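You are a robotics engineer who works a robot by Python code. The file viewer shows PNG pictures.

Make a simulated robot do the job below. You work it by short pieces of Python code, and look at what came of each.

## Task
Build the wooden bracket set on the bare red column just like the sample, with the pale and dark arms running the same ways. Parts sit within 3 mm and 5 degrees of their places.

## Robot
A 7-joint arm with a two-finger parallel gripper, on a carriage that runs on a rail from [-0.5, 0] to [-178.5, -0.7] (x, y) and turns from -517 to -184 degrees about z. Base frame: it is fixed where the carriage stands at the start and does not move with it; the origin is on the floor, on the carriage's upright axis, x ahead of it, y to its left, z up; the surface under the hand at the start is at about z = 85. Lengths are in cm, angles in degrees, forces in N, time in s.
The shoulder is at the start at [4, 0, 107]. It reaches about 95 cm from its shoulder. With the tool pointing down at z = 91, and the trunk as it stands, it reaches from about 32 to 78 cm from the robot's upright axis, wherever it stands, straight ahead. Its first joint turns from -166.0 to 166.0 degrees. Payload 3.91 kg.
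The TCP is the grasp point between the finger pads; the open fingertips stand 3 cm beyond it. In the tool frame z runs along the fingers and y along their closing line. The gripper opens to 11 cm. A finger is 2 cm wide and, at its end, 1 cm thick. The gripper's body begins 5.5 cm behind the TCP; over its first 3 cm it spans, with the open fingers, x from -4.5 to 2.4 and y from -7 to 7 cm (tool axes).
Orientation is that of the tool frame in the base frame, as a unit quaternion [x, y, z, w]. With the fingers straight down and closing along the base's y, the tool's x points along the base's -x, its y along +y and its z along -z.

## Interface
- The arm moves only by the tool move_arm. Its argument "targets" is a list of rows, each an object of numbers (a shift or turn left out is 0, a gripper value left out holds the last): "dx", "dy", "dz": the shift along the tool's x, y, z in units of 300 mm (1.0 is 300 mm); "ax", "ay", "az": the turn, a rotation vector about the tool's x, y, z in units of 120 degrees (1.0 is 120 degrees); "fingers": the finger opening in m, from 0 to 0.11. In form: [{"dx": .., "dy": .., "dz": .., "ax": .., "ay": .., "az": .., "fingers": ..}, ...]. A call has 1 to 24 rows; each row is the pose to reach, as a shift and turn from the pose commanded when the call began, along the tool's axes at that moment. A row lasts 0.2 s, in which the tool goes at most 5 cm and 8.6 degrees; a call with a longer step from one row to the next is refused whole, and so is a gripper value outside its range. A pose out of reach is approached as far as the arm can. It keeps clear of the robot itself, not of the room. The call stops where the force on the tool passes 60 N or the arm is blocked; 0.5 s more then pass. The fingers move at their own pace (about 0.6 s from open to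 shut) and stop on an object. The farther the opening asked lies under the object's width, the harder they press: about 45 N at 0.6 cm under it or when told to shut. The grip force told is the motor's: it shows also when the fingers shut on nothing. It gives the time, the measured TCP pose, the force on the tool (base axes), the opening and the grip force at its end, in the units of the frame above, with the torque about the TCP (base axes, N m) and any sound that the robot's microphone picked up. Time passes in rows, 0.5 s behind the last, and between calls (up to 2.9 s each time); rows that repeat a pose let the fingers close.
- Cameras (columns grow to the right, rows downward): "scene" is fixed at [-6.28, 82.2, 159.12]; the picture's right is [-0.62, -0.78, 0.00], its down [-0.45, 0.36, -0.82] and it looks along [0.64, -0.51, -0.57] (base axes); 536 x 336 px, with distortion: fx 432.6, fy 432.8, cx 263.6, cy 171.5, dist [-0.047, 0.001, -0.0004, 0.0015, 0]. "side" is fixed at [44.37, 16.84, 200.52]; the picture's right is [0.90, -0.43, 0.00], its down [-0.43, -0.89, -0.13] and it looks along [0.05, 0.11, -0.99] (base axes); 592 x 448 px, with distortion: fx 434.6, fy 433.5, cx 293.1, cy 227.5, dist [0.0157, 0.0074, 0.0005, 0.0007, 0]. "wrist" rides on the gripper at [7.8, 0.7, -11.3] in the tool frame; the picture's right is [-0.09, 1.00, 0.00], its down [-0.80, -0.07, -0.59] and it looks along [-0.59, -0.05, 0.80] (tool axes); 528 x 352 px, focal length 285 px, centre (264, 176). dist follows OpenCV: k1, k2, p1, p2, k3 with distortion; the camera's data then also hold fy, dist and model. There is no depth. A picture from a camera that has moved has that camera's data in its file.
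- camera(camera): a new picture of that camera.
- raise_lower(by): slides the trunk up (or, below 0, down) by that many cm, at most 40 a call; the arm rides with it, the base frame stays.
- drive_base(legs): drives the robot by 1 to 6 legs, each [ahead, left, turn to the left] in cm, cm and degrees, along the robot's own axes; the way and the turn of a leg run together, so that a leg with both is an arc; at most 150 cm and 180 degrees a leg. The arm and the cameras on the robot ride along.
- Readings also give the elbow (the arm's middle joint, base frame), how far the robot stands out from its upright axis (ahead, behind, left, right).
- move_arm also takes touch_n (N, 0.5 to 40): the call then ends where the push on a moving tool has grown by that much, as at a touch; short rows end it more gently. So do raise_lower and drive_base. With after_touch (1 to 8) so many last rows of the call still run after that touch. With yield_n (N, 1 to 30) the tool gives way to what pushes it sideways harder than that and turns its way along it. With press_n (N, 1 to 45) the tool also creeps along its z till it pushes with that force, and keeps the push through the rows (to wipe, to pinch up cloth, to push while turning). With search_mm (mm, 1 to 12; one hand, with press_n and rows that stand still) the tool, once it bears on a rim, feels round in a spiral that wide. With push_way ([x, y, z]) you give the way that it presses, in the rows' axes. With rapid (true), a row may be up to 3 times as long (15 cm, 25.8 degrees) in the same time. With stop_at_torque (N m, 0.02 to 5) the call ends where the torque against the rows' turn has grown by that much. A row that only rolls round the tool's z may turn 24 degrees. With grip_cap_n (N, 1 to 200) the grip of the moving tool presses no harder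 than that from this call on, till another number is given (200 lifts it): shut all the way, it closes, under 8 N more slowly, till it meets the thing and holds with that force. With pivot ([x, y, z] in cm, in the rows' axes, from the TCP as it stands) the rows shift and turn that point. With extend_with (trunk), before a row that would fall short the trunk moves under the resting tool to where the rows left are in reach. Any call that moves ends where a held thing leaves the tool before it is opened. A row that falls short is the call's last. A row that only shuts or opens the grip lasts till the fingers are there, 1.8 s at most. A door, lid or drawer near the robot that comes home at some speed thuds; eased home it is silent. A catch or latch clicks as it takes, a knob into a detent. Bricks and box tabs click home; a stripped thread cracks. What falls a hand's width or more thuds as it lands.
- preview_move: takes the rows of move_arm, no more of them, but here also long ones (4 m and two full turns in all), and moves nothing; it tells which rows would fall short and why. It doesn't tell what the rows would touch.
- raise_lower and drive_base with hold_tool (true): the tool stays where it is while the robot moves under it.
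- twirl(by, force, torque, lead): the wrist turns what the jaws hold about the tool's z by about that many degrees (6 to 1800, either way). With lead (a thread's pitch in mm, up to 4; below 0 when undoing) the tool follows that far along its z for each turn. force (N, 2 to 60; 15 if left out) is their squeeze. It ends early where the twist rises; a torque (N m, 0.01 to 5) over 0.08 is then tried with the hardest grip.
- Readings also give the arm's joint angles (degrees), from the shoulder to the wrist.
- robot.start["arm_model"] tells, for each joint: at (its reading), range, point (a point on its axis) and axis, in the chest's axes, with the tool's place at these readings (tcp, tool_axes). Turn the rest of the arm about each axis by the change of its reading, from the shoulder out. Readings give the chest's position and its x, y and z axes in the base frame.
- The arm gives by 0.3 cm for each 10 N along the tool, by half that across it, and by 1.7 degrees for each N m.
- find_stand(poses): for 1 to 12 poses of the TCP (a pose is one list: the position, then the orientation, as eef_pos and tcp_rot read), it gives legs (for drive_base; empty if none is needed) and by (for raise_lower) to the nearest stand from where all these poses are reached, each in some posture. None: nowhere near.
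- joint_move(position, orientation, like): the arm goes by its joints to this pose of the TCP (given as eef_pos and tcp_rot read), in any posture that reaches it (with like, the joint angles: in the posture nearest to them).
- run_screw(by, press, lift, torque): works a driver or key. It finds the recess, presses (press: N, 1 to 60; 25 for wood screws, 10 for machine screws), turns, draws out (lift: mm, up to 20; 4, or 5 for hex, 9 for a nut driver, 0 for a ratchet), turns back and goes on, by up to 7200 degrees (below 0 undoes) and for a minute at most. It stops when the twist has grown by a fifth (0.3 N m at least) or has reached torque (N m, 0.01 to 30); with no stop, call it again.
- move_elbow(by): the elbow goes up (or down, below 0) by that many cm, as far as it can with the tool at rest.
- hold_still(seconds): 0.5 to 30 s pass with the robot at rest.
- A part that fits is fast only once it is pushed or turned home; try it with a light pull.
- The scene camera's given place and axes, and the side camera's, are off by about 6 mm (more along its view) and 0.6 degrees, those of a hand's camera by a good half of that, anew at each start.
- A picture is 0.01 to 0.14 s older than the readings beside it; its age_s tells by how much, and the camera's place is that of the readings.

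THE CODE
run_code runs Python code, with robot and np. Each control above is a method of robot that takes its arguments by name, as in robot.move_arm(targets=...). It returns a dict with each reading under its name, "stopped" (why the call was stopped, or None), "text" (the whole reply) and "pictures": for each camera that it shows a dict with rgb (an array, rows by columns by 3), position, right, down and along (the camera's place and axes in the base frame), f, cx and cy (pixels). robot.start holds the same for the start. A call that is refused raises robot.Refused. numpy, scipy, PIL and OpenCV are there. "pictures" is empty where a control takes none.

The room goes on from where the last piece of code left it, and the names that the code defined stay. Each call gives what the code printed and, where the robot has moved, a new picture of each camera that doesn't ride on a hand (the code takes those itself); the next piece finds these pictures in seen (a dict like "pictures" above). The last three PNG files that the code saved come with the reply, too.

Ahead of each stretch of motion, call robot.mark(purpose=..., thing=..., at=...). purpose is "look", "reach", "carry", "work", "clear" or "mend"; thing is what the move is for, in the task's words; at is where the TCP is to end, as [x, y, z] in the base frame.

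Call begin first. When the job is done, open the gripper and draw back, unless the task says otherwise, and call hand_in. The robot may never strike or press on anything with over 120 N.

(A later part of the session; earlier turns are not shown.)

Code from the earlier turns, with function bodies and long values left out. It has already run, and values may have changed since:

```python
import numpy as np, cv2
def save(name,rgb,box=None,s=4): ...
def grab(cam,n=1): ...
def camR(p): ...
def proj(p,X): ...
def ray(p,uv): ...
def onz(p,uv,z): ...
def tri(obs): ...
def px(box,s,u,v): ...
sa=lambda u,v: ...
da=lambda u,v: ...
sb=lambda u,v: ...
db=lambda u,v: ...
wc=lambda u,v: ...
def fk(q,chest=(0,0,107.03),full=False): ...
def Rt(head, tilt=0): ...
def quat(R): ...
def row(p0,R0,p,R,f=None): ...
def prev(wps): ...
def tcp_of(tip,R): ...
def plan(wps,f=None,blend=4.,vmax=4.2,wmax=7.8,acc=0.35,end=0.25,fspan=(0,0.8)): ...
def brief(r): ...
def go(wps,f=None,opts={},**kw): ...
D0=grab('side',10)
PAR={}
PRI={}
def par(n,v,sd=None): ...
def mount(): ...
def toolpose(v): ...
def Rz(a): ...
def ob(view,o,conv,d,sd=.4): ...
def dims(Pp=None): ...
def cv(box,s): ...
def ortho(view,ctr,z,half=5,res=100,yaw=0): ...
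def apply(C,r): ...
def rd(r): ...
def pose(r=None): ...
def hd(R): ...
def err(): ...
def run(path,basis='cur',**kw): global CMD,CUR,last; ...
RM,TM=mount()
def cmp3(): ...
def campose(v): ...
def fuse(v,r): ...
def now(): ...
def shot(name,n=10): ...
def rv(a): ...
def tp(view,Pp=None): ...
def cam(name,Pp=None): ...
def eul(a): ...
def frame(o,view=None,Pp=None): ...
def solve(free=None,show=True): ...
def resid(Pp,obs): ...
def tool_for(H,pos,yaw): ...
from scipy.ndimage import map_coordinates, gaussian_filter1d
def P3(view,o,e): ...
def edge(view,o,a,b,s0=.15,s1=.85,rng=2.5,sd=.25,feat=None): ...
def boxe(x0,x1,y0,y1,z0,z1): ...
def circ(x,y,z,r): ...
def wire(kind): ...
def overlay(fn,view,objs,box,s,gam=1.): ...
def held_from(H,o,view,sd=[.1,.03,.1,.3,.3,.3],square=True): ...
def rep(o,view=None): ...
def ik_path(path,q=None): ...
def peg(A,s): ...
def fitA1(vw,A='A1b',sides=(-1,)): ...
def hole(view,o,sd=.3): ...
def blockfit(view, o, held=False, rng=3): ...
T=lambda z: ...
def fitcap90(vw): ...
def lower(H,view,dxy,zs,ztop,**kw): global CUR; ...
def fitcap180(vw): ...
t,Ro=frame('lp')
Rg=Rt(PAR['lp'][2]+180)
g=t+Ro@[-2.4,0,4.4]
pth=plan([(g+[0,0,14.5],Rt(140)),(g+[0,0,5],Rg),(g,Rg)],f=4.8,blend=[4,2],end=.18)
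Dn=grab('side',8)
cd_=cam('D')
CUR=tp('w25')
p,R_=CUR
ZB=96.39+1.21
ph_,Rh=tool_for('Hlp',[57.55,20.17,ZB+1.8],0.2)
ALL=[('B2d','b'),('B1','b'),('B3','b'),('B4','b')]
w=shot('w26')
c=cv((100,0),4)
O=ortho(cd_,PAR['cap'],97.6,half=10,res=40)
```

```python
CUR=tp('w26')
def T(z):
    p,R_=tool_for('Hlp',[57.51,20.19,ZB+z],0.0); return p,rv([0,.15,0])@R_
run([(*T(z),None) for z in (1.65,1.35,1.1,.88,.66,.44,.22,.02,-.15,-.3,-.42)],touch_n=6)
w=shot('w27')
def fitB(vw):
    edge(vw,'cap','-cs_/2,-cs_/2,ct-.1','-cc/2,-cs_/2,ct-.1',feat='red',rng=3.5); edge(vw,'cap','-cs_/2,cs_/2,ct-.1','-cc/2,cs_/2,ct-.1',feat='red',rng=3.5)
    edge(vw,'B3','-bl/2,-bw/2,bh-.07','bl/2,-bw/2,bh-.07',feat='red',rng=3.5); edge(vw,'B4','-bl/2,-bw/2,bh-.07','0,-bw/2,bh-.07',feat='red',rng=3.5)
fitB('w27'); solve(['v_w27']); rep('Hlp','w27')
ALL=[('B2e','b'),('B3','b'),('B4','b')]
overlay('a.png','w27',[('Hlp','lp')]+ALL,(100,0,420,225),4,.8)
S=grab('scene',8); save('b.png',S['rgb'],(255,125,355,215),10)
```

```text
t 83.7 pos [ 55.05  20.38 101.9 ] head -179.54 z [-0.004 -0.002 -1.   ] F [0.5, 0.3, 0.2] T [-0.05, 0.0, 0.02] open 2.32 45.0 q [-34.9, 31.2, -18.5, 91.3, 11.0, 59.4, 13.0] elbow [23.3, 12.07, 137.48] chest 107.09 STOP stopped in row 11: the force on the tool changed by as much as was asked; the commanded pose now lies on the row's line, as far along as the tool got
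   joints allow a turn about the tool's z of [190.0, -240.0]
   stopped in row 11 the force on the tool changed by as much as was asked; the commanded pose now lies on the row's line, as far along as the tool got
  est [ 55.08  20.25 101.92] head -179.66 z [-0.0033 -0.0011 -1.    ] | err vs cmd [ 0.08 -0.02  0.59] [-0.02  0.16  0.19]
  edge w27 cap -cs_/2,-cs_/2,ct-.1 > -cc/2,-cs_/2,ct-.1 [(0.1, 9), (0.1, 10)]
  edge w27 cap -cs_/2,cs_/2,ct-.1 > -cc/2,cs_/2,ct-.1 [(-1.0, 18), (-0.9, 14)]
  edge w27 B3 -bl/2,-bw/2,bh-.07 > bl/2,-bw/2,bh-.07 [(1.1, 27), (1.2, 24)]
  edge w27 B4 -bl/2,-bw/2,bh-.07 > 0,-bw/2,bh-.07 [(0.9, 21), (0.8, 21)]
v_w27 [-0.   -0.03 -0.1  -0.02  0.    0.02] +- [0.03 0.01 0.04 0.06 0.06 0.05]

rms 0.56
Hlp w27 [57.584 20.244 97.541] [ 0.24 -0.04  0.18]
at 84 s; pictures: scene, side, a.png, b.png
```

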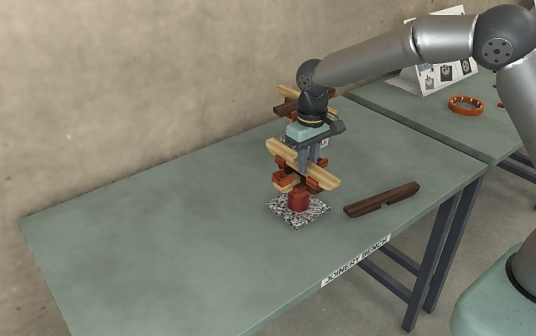

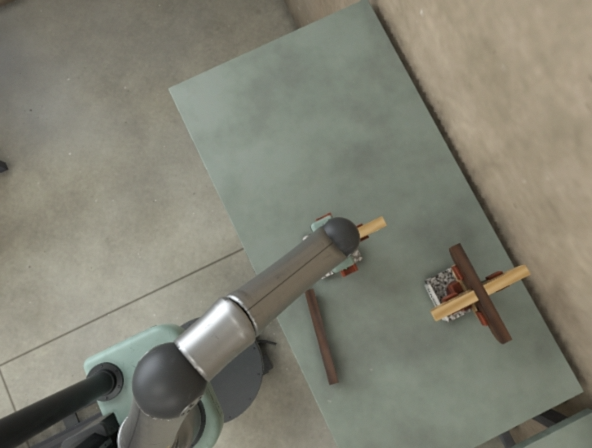

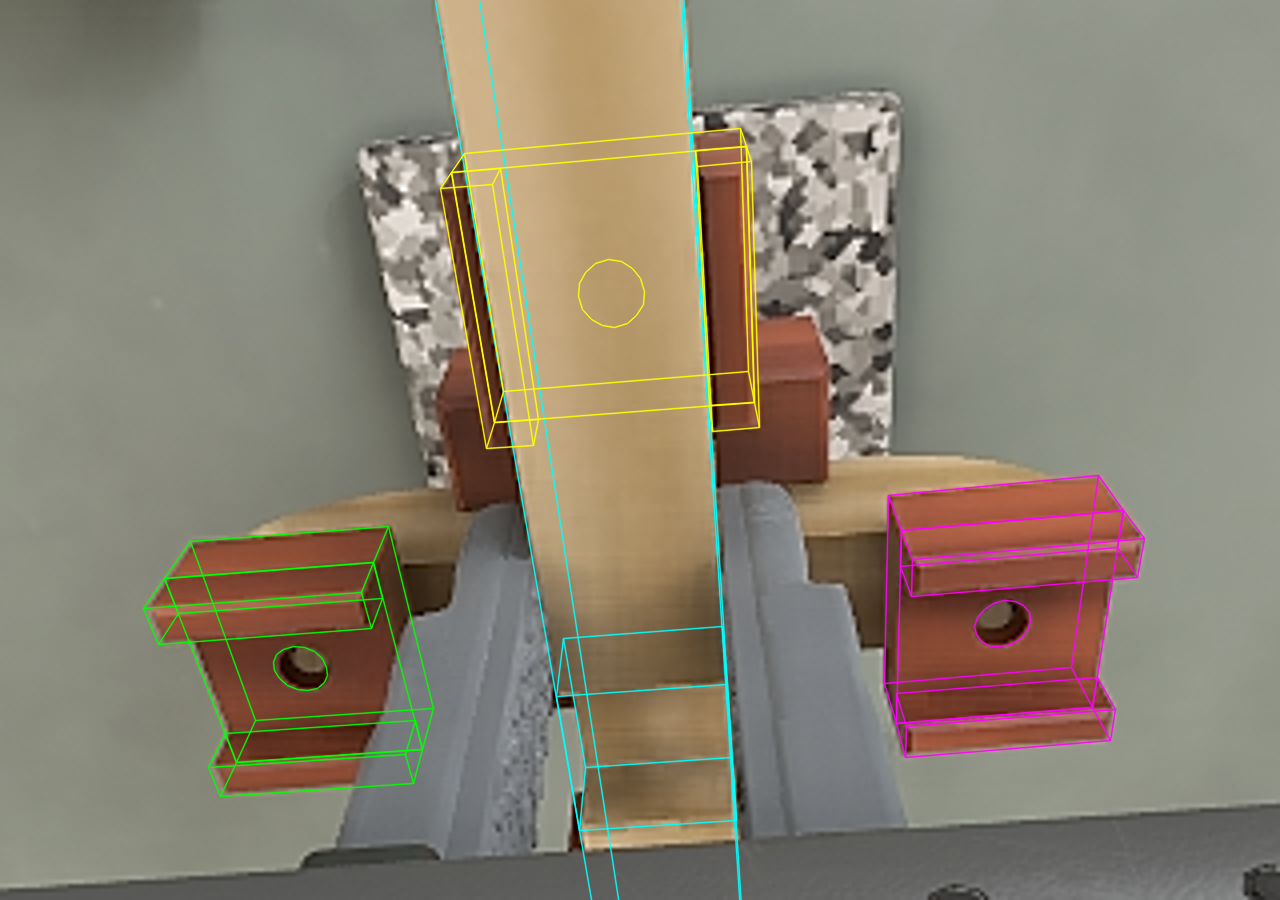

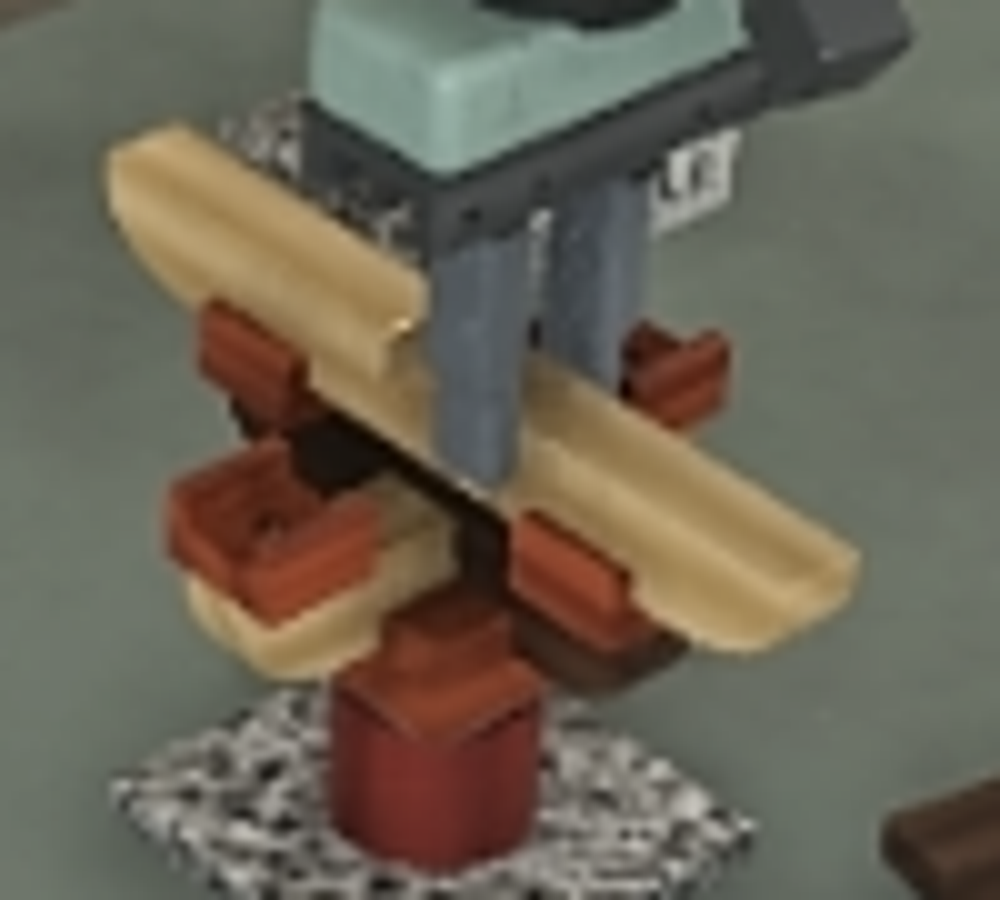

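```python
ob('w17','ld',cv((0,60),4.5),{'Ll/2,-w/2,h':(528,477)},.5)
solve(['ld'])
CUR=tp('w27'); p,R_=CUR; CMD=(p-[0.03,0,0.0],R_)
par('A3',[57.58,20.23,0.2,ZB],[.06,.06,.5,.03])
robot.mark(purpose='clear',thing='long pale arm',at=(p+[0,0,4.5]).round(1).tolist())
run([(p,R_,4.4)]+plan([(p+[0,0,4.5],R_)],acc=.4,end=.5))
t,Ro=frame('ld'); Rg=Rt(PAR['ld'][2]); g=t+Ro@[2.9,0,4.4]
robot.mark(purpose='reach',thing='long dark arm',at=g.round(1).tolist())
pth=plan([(g+[0,0,17],Rt(105)),(g+[0,0,6],Rg),(g,Rg)],f=4.8,blend=[5,2],end=.18)
cc=g+Rg@TM; print('camera at grasp',cc)
print(np.array([x[0]+x[1]@TM for x in pth]).round(1))
prev([x[:2] for x in pth])
```

```text
ld [44.99  1.49 79.07] +- [0.02 0.02 0.09]

rms 0.8
t 85.2 pos [ 55.06  20.03 106.39] head -179.54 z [-0.002 -0.002 -1.   ] F [0.3, 0.8, -0.5] T [-0.01, 0.01, -0.02] open 4.39 0.1 q [-35.0, 28.3, -18.8, 88.1, 9.8, 65.3, 13.9] elbow [21.97, 11.33, 138.94] chest 107.09 STOP None
   joints allow a turn about the tool's z of [190.0, -240.0]
  est [ 55.    20.03 106.4 ] head -179.66 z [-0.0026 -0.0005 -1.    ] | err vs cmd [-0.04 -0.19  0.08] [ 0.06 -0.04 -0.02]
camera at grasp [ 47.73679083  11.83898366 100.62887521]
[[ 46.9  20.5 117.8]
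 [ 46.4  20.1 117.8]
 [ 45.8  19.6 117.7]
 [ 45.2  18.9 117.7]
 [ 44.8  18.2 117.7]
 [ 44.5  17.4 117.7]
 [ 44.3  16.6 117.7]
 [ 44.2  15.6 117.7]
 [ 44.2  14.5 117.5]
 [ 44.4  13.6 117. ]
 [ 44.8  12.8 115.9]
 [ 45.4  12.2 113.9]
 [ 46.4  12.1 110.9]
 [ 47.3  12.  108. ]
 [ 47.7  11.8 105. ]
 [ 47.7  11.8 102.8]
 [ 47.7  11.8 101.4]
 [ 47.7  11.8 100.6]]
every row is in reach
at 85 s; pictures: scene, side
```

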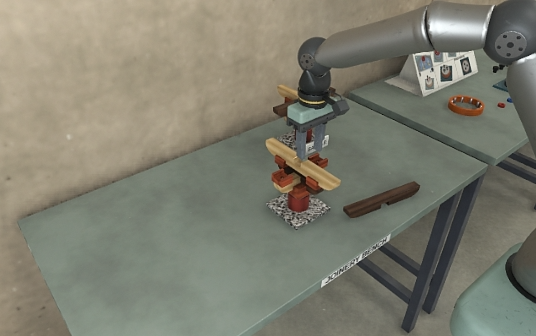

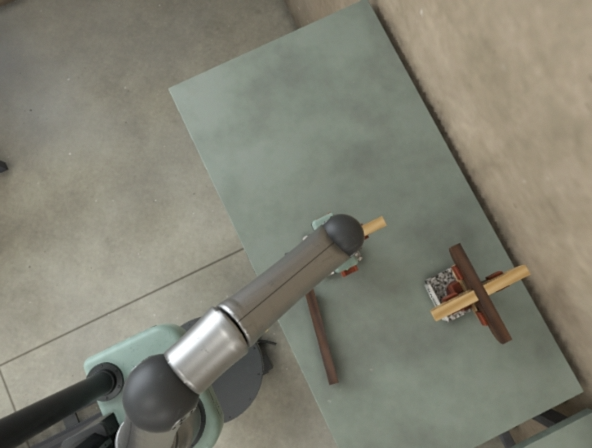

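```python
robot.mark(purpose='reach',thing='long dark arm',at=g.round(1).tolist())
run(pth+[(g,Rg,4.8),(g,Rg,0)],basis='cmd')
w=shot('w28'); held_from('Hld','ld','w28',[.06,.04,.05,.4,.15,.2],square=False)
PAR['Hld'][1]=0; PAR['Hld'][3]=0; PRI['Hld'][0][:]=PAR['Hld']
edge('w28','Hld','9,w/2,h','4.5,w/2,h',.02,.98); edge('w28','Hld','9,-w/2,h','4.5,-w/2,h',.02,.98); solve(['Hld'])
overlay('a.png','w28',[('Hld','ld')],(0,0,528,352),2.4)
Dg=grab('side',8); Sg=grab('scene',8)
```

```text
t 90.1 pos [45.45  4.33 89.34] head 79.13 z [-0.0041  0.0018 -1.    ] F [0.3, 0.4, 1.0] T [0.03, -0.03, 0.0] open 2.32 44.8 q [-33.2, 30.9, -32.2, 123.2, 29.5, 33.8, 80.5] elbow [23.49, 10.36, 137.76] chest 107.13 STOP None
   mean force [-0.07, -0.06, 0.1]
   joints allow a turn about the tool's z of [120.0, -340.0]
  est [45.48  4.35 89.27] head 79.10 z [-0.0039  0.0012 -1.    ] | err vs cmd [-0.05  0.01  0.  ] [0.07 0.22 0.03]
in hand [-2.9   0.07  4.4 ] [-0.03  0.02 -0.23]
  edge w28 Hld 9,w/2,h > 4.5,w/2,h [(-1.0, 49), (-0.8, 57)]
  edge w28 Hld 9,-w/2,h > 4.5,-w/2,h [(-0.7, 26), (-0.3, 31)]
Hld [-2.9   0.01  4.44 -0.2   0.06 -0.23] +- [0.06 0.03 0.04 0.21 0.15 0.2 ]

rms 0.38
at 90 s; pictures: scene, side, a.png
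```

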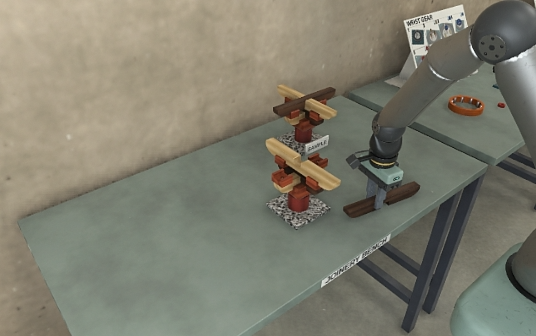

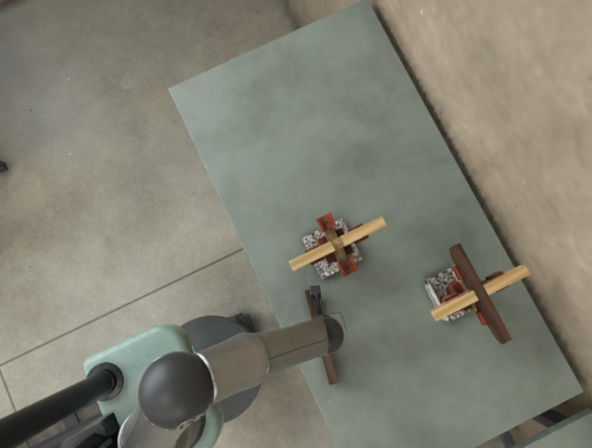

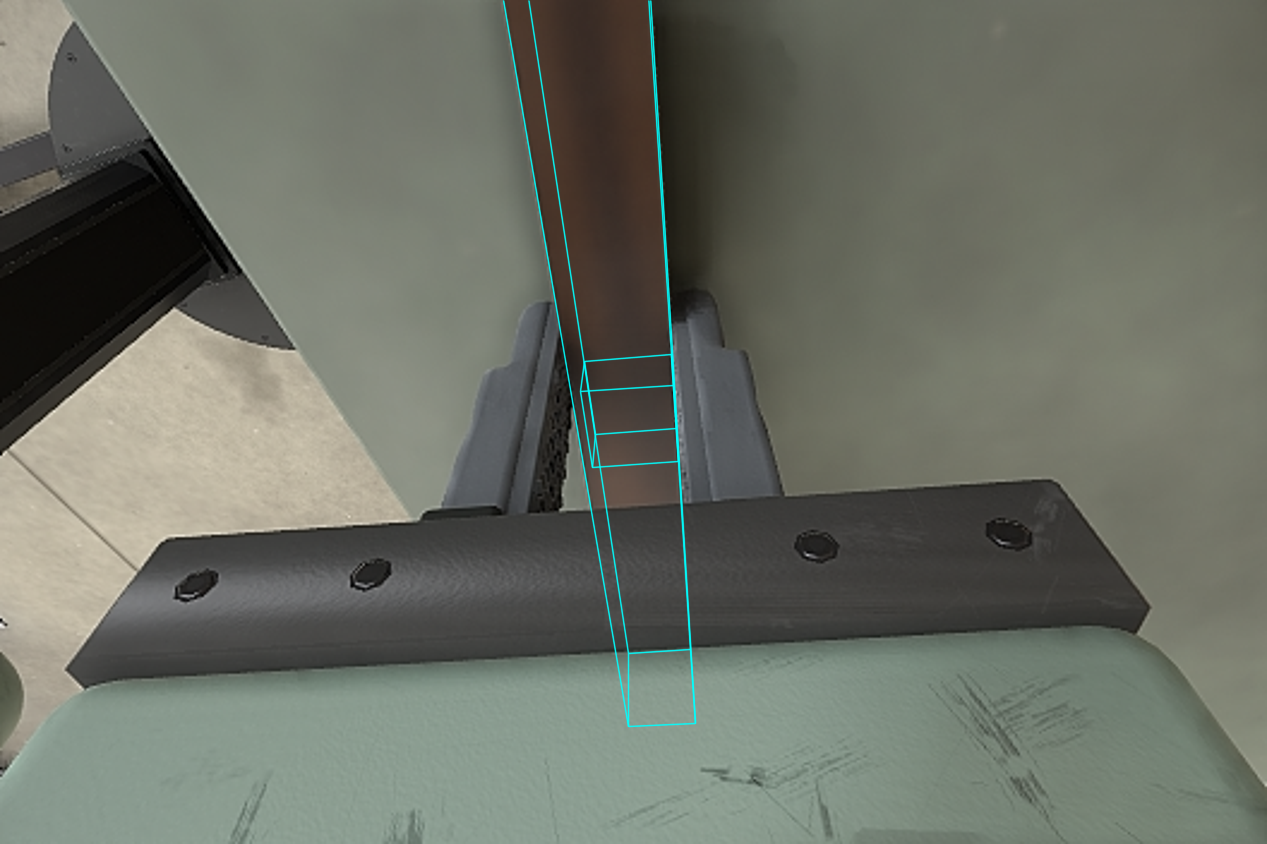

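```python
CUR=tp('w28'); p,R_=CUR
ph_,Rh=tool_for('Hld',[57.56,20.22,ZB+2.4],89.9); print(ph_,hd(Rh))
robot.mark(purpose='carry',thing='long dark arm',at=(ph_-[0,0,2.4]).round(1).tolist())
go([([p[0],p[1],108.5],Rt(81)),([ph_[0],ph_[1],108.5],Rh),(ph_,Rh)],blend=[5,2],end=.18,opts=dict(basis='cmd'))
ALL=[('A3','lp'),('B3','b'),('B2e','b')]
w=shot('w29'); overlay('a.png','w29',[('Hld','ld')]+ALL,(0,0,528,235),2.8,.8); save('b.png',255*(w['rgb']/255)**.75,(0,20,300,235),4.2); save('c.png',255*(w['rgb']/255)**.75,(228,20,528,235),4.2)
```

```text
[ 57.56794382  23.11794551 104.44353829] 90.09757392050015
14 rows
t 93.3 pos [ 57.55  23.21 104.36] head 90.08 z [-0.0028  0.0057 -1.    ] F [0.0, -0.3, -0.4] T [0.05, 0.0, -0.01] open 2.32 44.8 q [-45.0, 37.3, -33.8, 81.4, 21.7, 67.9, 98.4] elbow [23.69, 16.51, 135.22] chest 107.11 STOP None
   joints allow a turn about the tool's z of [90.0, -320.0]
  est [ 57.51  23.18 104.35] head 90.03 z [-0.0033  0.0055 -1.    ] | err vs cmd [-0.06  0.06 -0.09] [ 0.25 -0.04 -0.07]
at 93 s; pictures: scene, side, a.png, b.png, c.png
```

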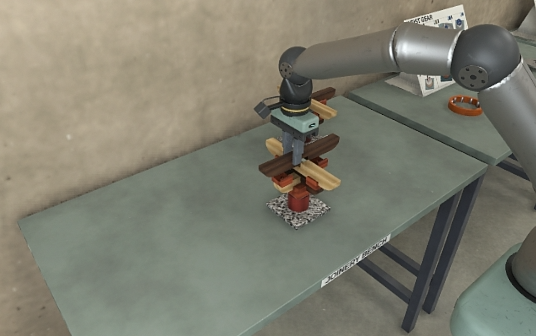

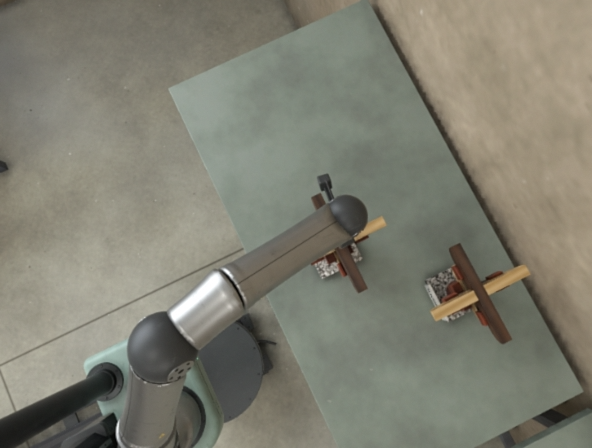

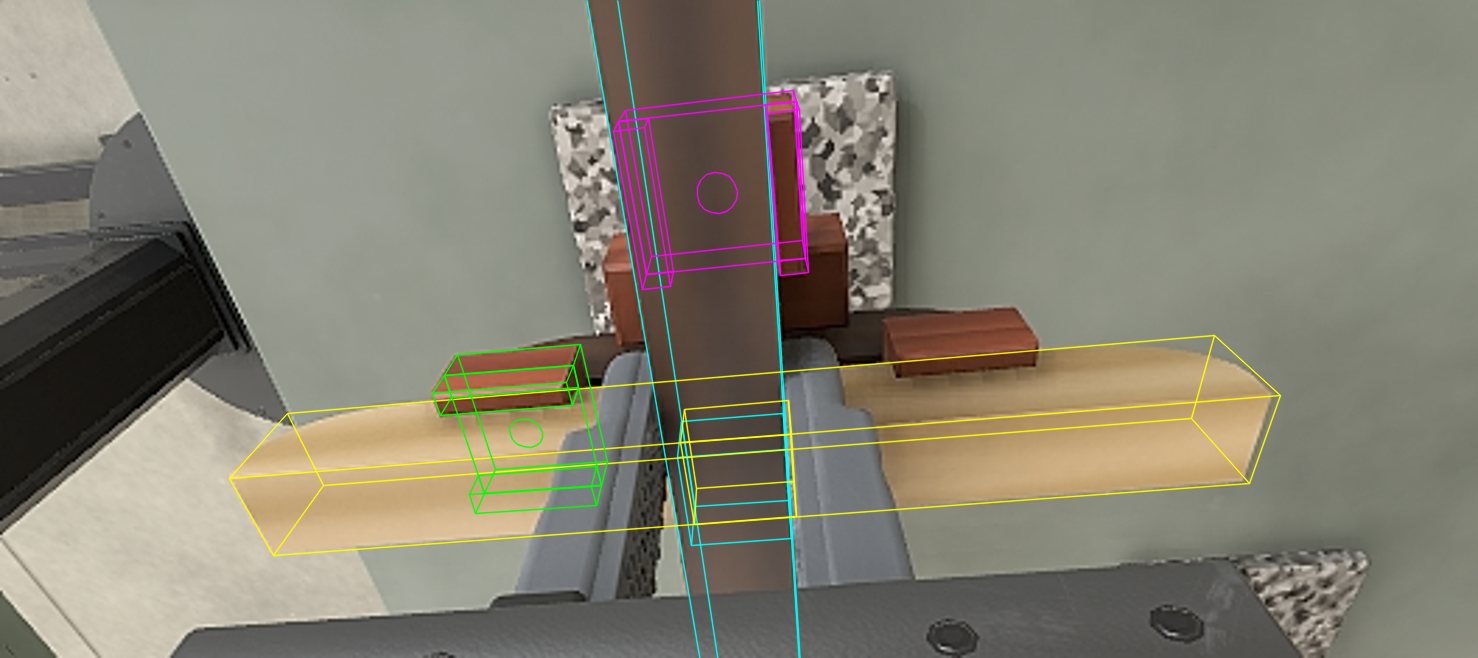

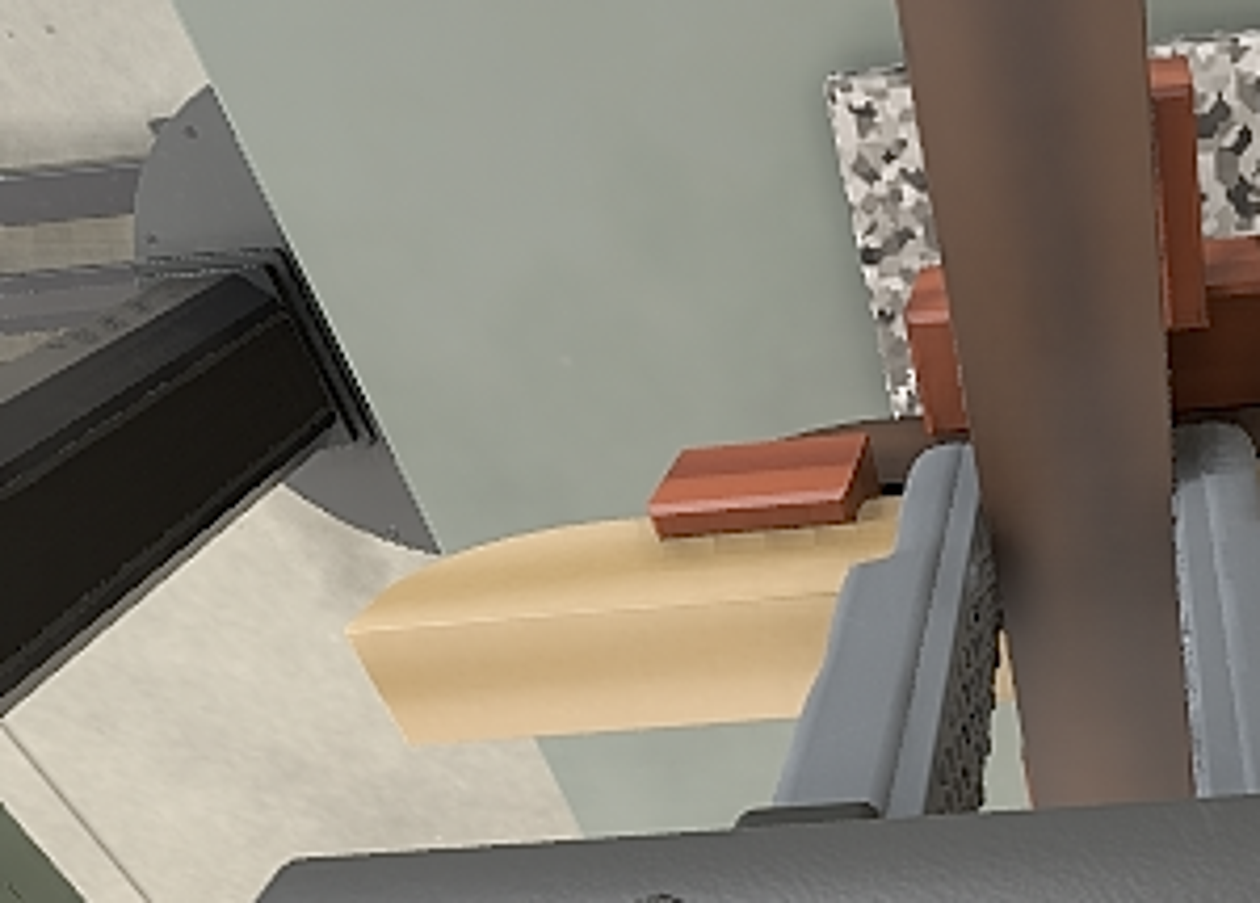

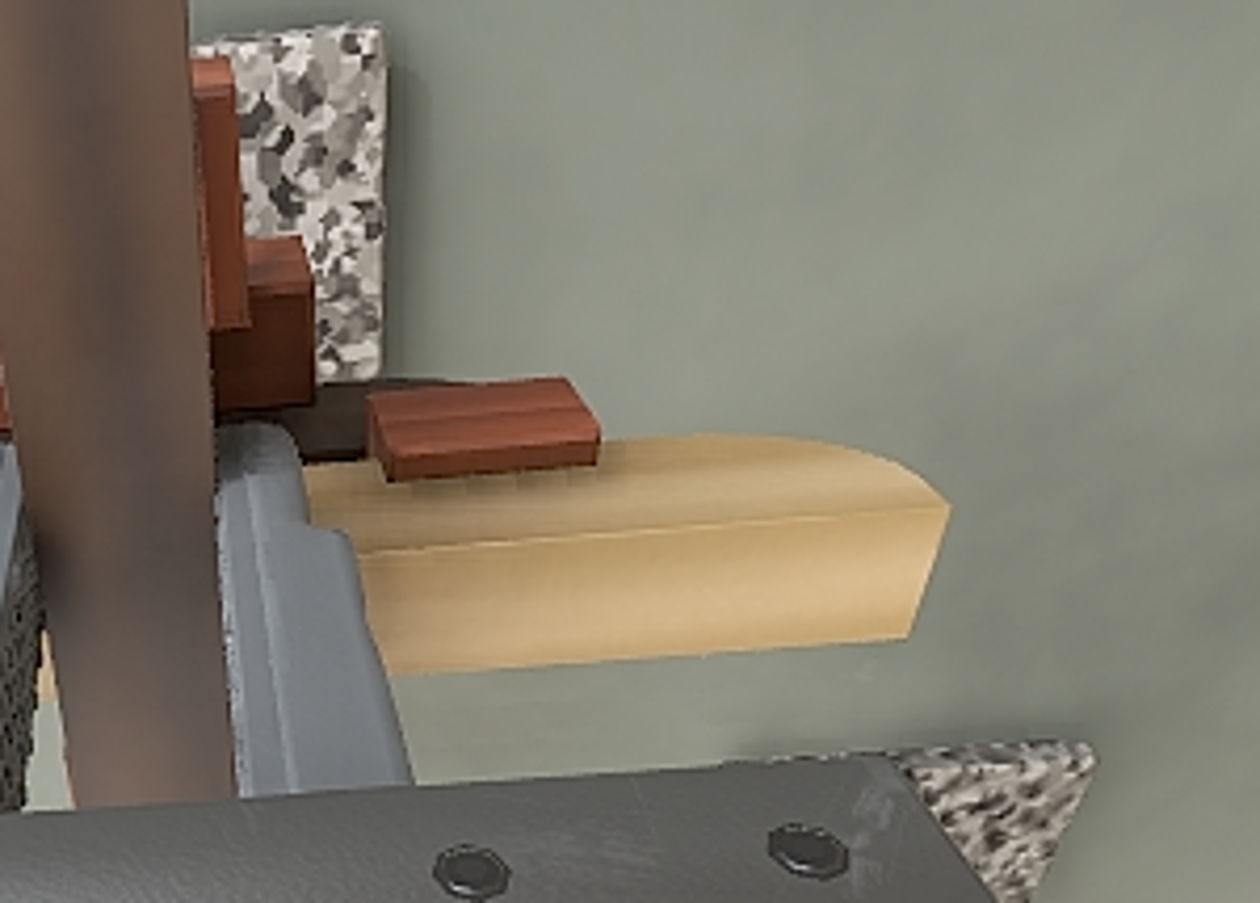

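```python
c1=cv((0,20),4.2); c2=cv((228,20),4.2)
ob('w29','A3',c1,{'-Ll/2,w/2,h':(344,633),'-Ll/2,-w/2,h':(409,745)}); ob('w29','A3',c2,{'Ll/2,w/2,h':(952,505),'Ll/2,-w/2,h':(906,639)})
ob('w29','cap',c1,{'-cs_/2,cs_/2,ct':(904,319),'-cs_/2,cx_/2,ct':(926,433),'-cs_/2,cs_/2,cb':(922,268)},.5); ob('w29','cap',c2,{'cs_/2,cs_/2,cb':(301,235),'cs_/2,cx_/2,ct':(315,403)},.5)
edge('w29','Hld','9.4,w/2,h','8,w/2,h',.02,.98); edge('w29','Hld','9.4,-w/2,h','8.3,-w/2,h',.02,.98); edge('w29','Hld','0,w/2,h','-1.2,w/2,h',.02,.98)
solve(['v_w29','A3','Hld']); rep('Hld','w29')
Dn=grab('side',10)
def prof(img,z,x,y0,y1,half=.7):
    c=cam('D'); ys=np.arange(y0,y1,.02); out=[]
    for dx in np.linspace(-half,half,9):
        U=proj(c,np.stack([0*ys+x+dx,ys,0*ys+z],1)); out.append(map_coordinates(img[...,1],[U[:,1],U[:,0]],order=3))
    g_=np.abs(gaussian_filter1d(np.mean(out,0),8,order=1)); return ys[g_.argmax()]
t=frame('Hld','w29')[0]
print('dark end',prof(Dn['rgb'],t[2]+2.95,t[0],7.5,9.2),'model',P3('w29','Hld','-Ll/2,0,h'))
print('pale sides',prof(Dn['rgb'],100.55,68,18.3,19.7),prof(Dn['rgb'],100.55,68,20.8,22.1))
```

```text
edge w29 Hld 9.4,w/2,h > 8,w/2,h [(0.0, 55), (0.0, 84)]
  edge w29 Hld 9.4,-w/2,h > 8.3,-w/2,h [(-0.2, 65), (-0.2, 53)]
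  edge w29 Hld 0,w/2,h > -1.2,w/2,h [(0.5, 74), (0.6, 83)]
v_w29 [ 0.07  0.02  0.08  0.   -0.02 -0.  ] +- [0.02 0.02 0.03 0.06 0.06 0.06]
A3 [57.56 20.23  0.26 97.56] +- [0.02 0.02 0.11 0.03]
Hld [-2.9  -0.02  4.42 -0.39  0.05 -0.26] +- [0.06 0.01 0.03 0.07 0.14 0.2 ]

rms 0.55
Hld w29 [57.55  20.32  99.996] [89.63 -0.26 -0.09]
dark end 8.239999999999984 model [ 57.4677946    8.32052565 102.95496814]
pale sides 19.21999999999998 21.479999999999986
at 93 s; pictures: none, as the robot has not moved
```

```python
CUR=tp('w29')
def T(z):
    p,R_=tool_for('Hld',[57.55,20.27,ZB+z],89.85); return p,R_
run([(*T(z),None) for z in (2.1,1.85,1.6,1.35,1.1,.86,.62,.38,.15,-.05,-.22,-.38,-.52)],touch_n=8)
w=shot('w30'); vw='w30'
edge(vw,'cap','-cs_/2,cs_/2,ct-.1','-cs_/2,cx_/2,ct-.1',feat='red',rng=3.5); edge(vw,'cap','cs_/2,cs_/2,ct-.1','cs_/2,cx_/2,ct-.1',feat='red',rng=3.5)
edge(vw,'B2e','-bl/2,bw/2,0','0,bw/2,0',feat='red',rng=3.5); edge(vw,'cap','2.2,cs_/2,cb','cs_/2,cs_/2,cb',feat='red',rng=3.5)
solve(['v_w30']); rep('Hld','w30')
overlay('a.png','w30',[('Hld','ld')]+ALL,(0,0,528,235),2.8,.8)
S=grab('scene',8); save('b.png',S['rgb'],(250,120,355,215),10)
```

```text
t 96.6 pos [ 57.54  23.06 101.91] head 90.00 z [-0.0071 -0.0014 -1.    ] F [-0.2, -0.6, 0.7] T [0.02, -0.06, 0.0] open 2.32 45.0 q [-44.8, 38.8, -33.1, 82.9, 22.2, 65.4, 98.0] elbow [24.12, 17.05, 134.69] chest 107.1 STOP stopped in row 13: the force on the tool changed by as much as was asked; the commanded pose now lies on the row's line, as far along as the tool got
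   joints allow a turn about the tool's z of [90.0, -320.0]
   stopped in row 13 the force on the tool changed by as much as was asked; the commanded pose now lies on the row's line, as far along as the tool got
  est [ 57.51  23.15 101.94] head 90.02 z [-0.0082 -0.0011 -1.    ] | err vs cmd [-0.05  0.08  0.42] [ 0.13  0.15 -0.3 ]
  edge w30 cap -cs_/2,cs_/2,ct-.1 > -cs_/2,cx_/2,ct-.1 [(0.4, 15), (0.5, 11)]
  edge w30 cap cs_/2,cs_/2,ct-.1 > cs_/2,cx_/2,ct-.1 [(-0.0, 5), (0.4, 3)]
  edge w30 B2e -bl/2,bw/2,0 > 0,bw/2,0 [(1.1, 26), (1.0, 26)]
  edge w30 cap 2.2,cs_/2,cb > cs_/2,cs_/2,cb [(0.7, 16), (0.8, 14)]
v_w30 [ 0.02  0.05 -0.04  0.01 -0.02 -0.02] +- [0.01 0.02 0.03 0.06 0.06 0.06]

rms 0.36
Hld w30 [57.479 20.296 97.478] [89.61  0.11  0.2 ]
at 97 s; pictures: scene, side, a.png, b.png
```

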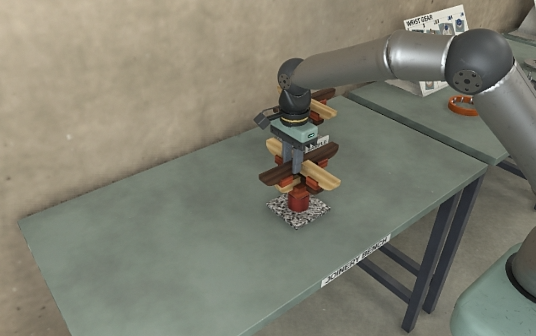

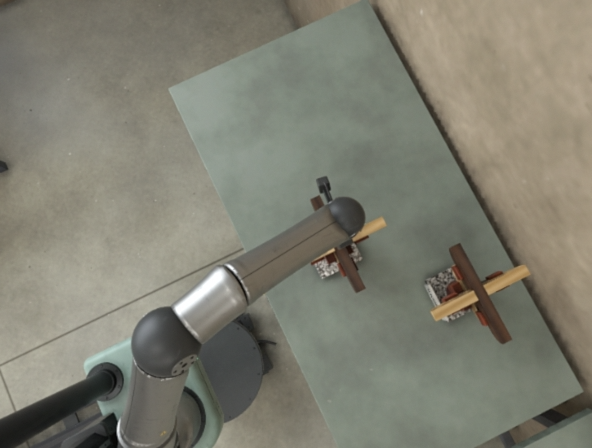

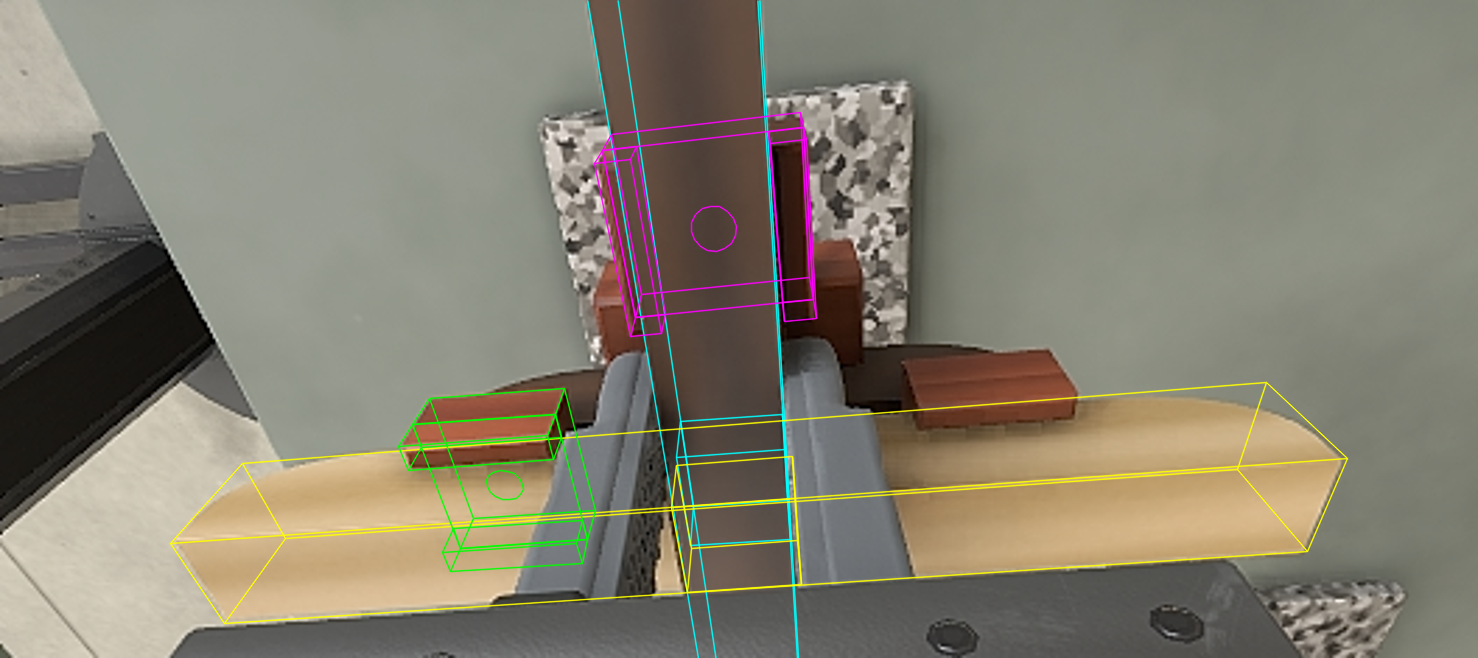

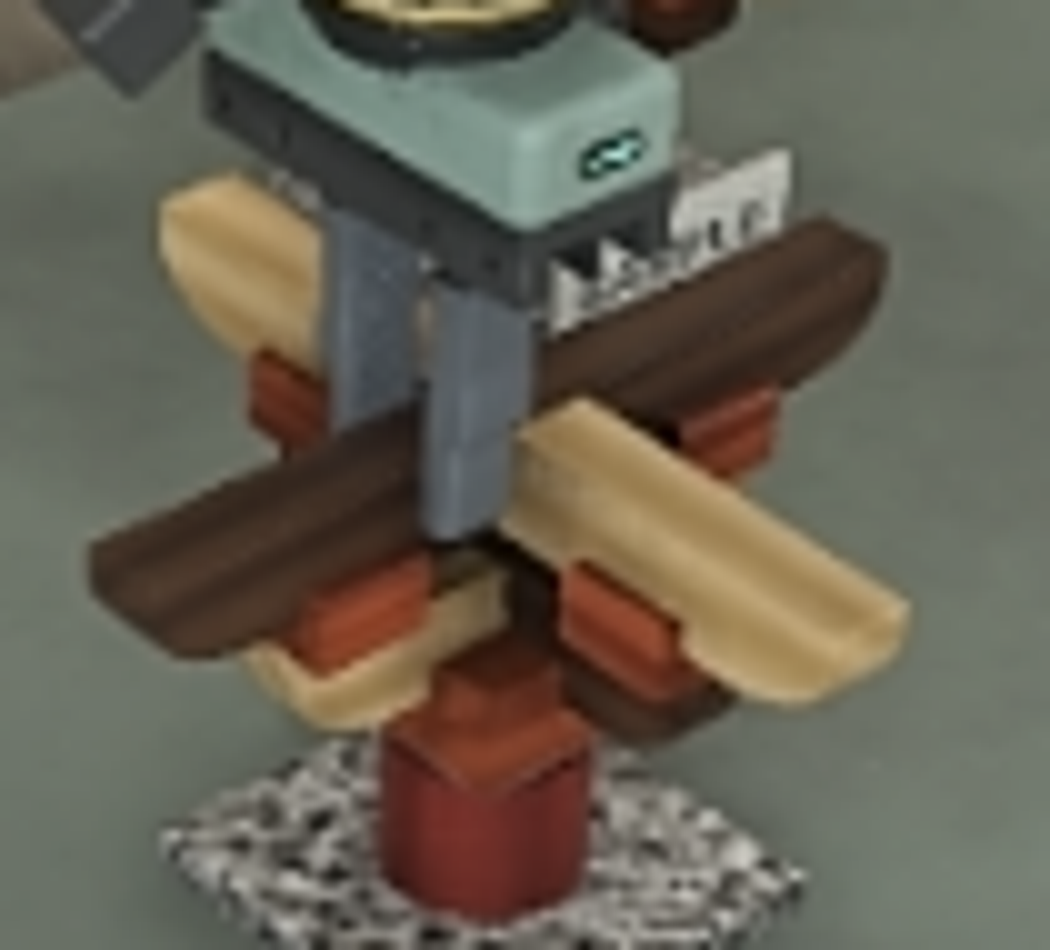

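```python
CUR=tp('w30'); p,R_=CUR; CMD=CUR
e=np.array([42.,28,117])
robot.mark(purpose='clear',thing='long dark arm',at=e.tolist())
run([(p,R_,4.6)]+plan([(p+[0,0,9],R_),(e,Rt(90))],blend=4))
par('A4',[57.5,20.27,89.7,97.56],[.1,.1,1,.05])
w=shot('w31'); save('a.png',255*(w['rgb']/255)**.8,(228,0,528,225),4.2)
Sf=grab('scene',10); Df=grab('side',10); save('b.png',Sf['rgb'],(245,75,355,232),7)
cd_=cam('D'); cd_['rgb']=Df['rgb']
save('c.png',np.concatenate([ortho(cd_,PAR['cap'],100.57,half=14,res=25),ortho(cd_,[81.2,-3.4],100.57,half=14,res=25)],1),None,1)
```

```text
t 99.3 pos [ 41.85  27.81 117.06] head 90.32 z [ 0.  0. -1.] F [-0.7, 0.8, -0.2] T [0.0, 0.01, -0.01] open 4.61 0.2 q [-65.1, 13.4, -34.6, 94.0, 7.8, 75.0, 118.8] elbow [10.85, 9.76, 143.38] chest 107.11 STOP None
   joints allow a turn about the tool's z of [100.0, -300.0]
  est [ 41.85  27.85 117.08] head 90.37 z [ 0.0006  0.0005 -1.    ] | err vs cmd [-0.15 -0.15  0.08] [ 0.03 -0.03  0.37]
at 99 s; pictures: scene, side, a.png, b.png, c.png
```

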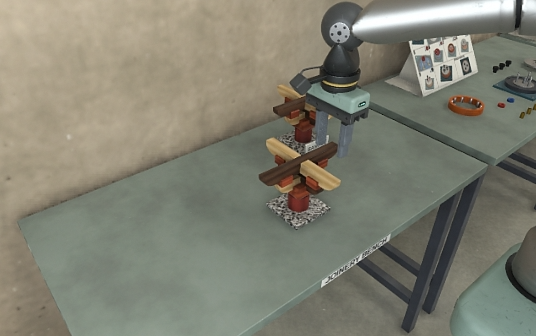

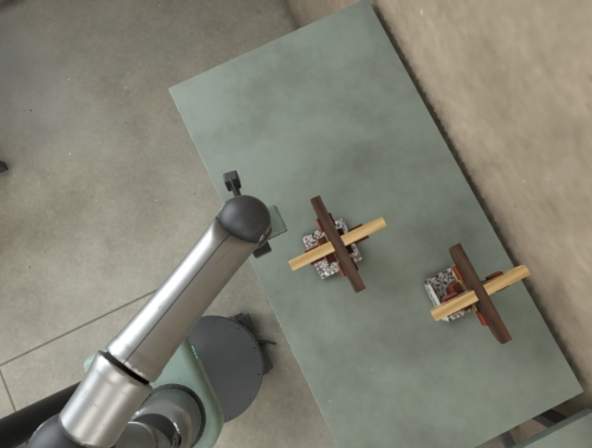

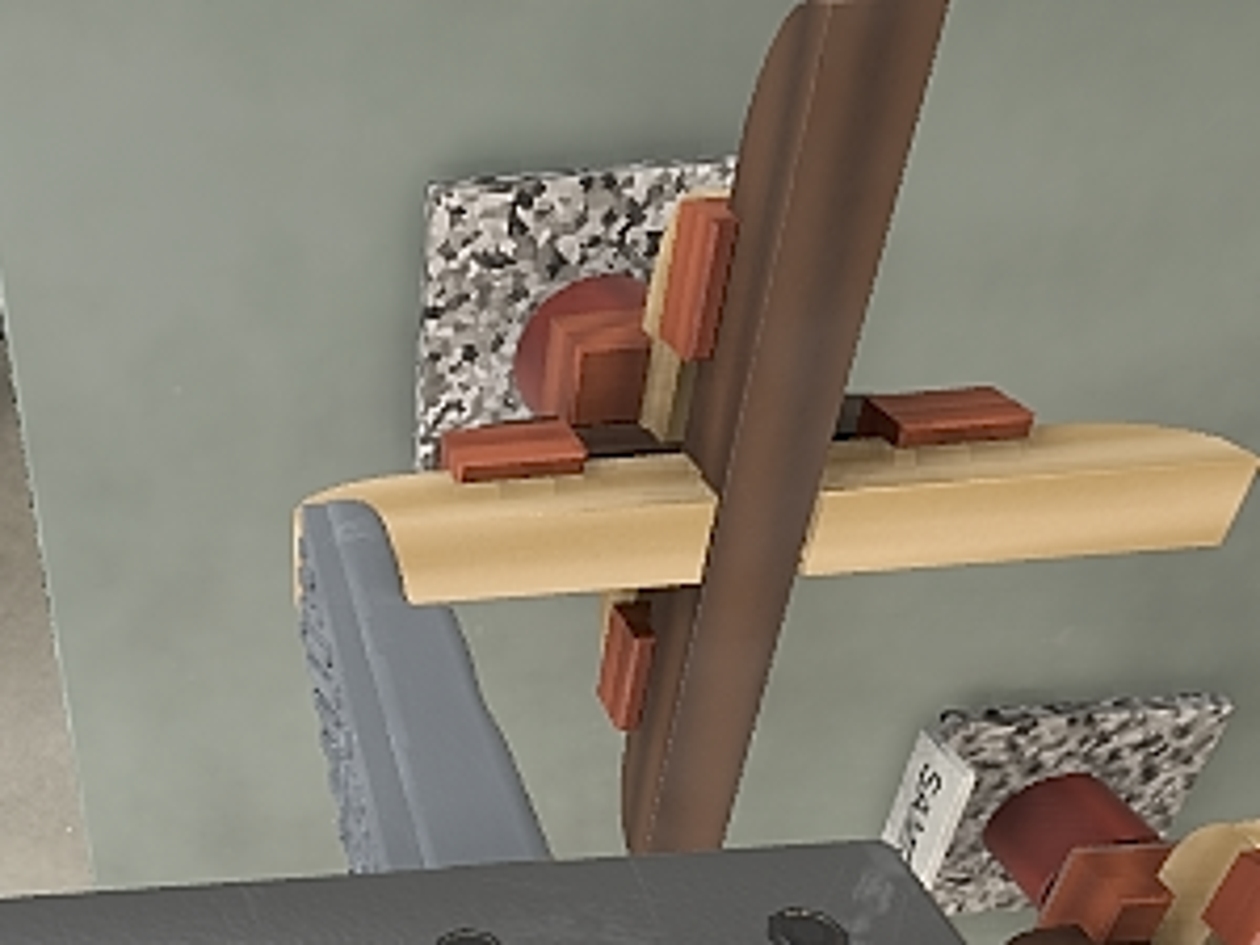

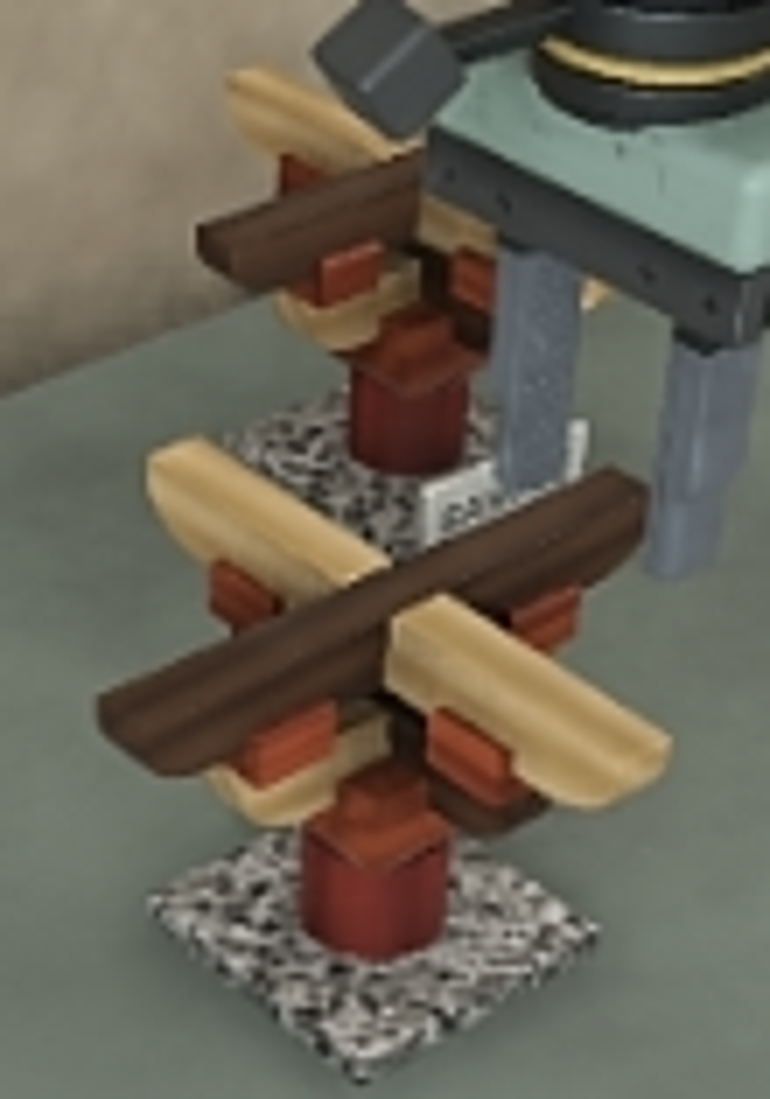

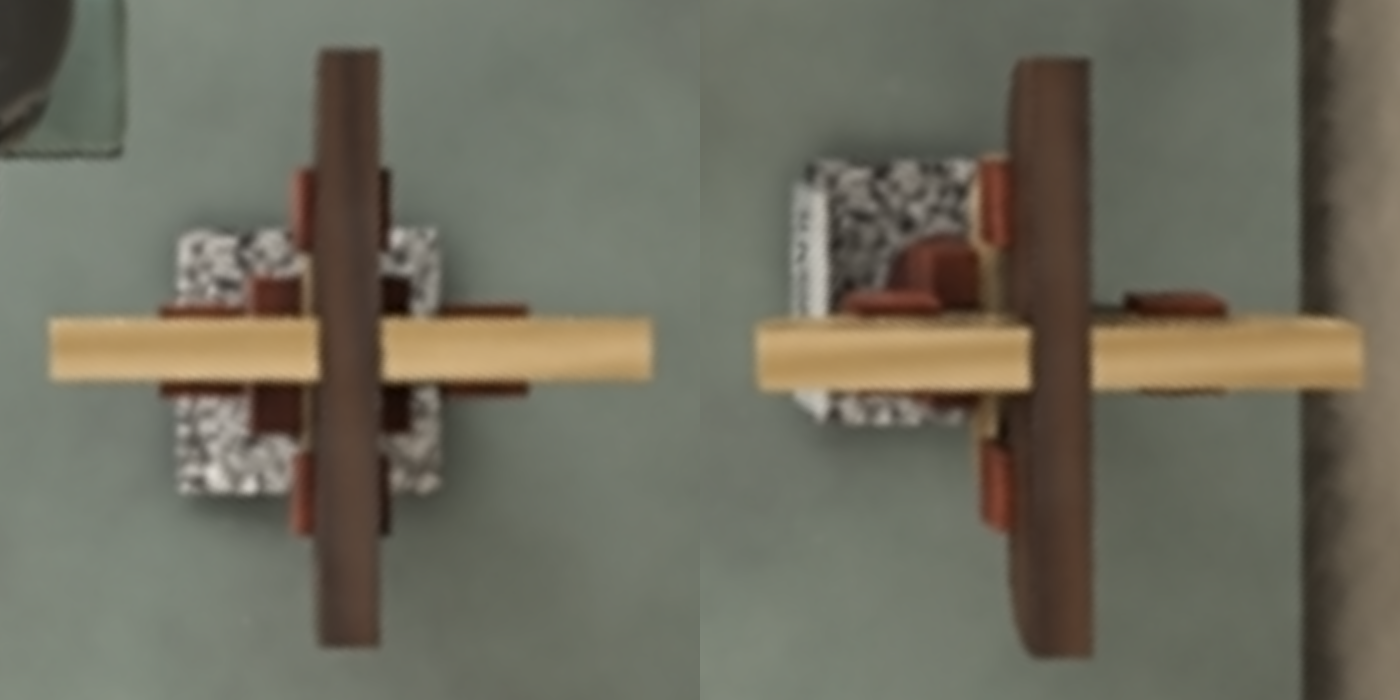

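```python
cS=cam('S'); cD=cam('D'); cb_=cv((245,75),7)
def od(u,v,c0): return proj(cD,[c0[0]-14+u/25,c0[1]+14-v/25,100.57])[0]
for nm,s_,d_ in (('dark +y',cb_(96,697),od(381,48,PAR['cap'])),('dark -y',cb_(612,465),od(380,648,PAR['cap'])),('pale +x',cb_(146,455),od(654,319,PAR['cap'])),('pale -x',cb_(672,738),od(49,381,PAR['cap'])),('sample dark +y',cb_(195,224),od(390,58,[81.2,-3.4])),('sample pale +x',cb_(223,76),od(664,327,[81.2,-3.4]))):
    X,r=tri([(cS,s_),(cD,d_)]); print(nm,X.round(2),r)
print('column',PAR['cap'].round(2))
print('sample change',np.abs(Df['rgb']-D0['rgb'])[240:345,420:532].mean())
```

```text
dark +y [ 58.75  32.24 100.61] [array([-0.1, -0. ]), array([-0. ,  0.1])]
dark -y [ 58.69   8.23 100.59] [array([-0.2, -0.1]), array([-0.1,  0.2])]
pale +x [ 69.67  21.41 100.65] [array([-0., -0.]), array([0., 0.])]
pale -x [ 45.49  18.94 100.61] [array([ 0., -0.]), array([ 0., -0.])]
sample dark +y [ 82.72   8.32 100.86] [array([0.1, 0. ]), array([ 0.1, -0.1])]
sample pale +x [ 93.75  -2.42 100.7 ] [array([0.2, 0. ]), array([ 0.1, -0.2])]
column [57.52 20.18  0.29]
sample change 3.082131519274377
at 99 s; pictures: none, as the robot has not moved
```

Request:
hand_in()

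```text
Handed in.
```

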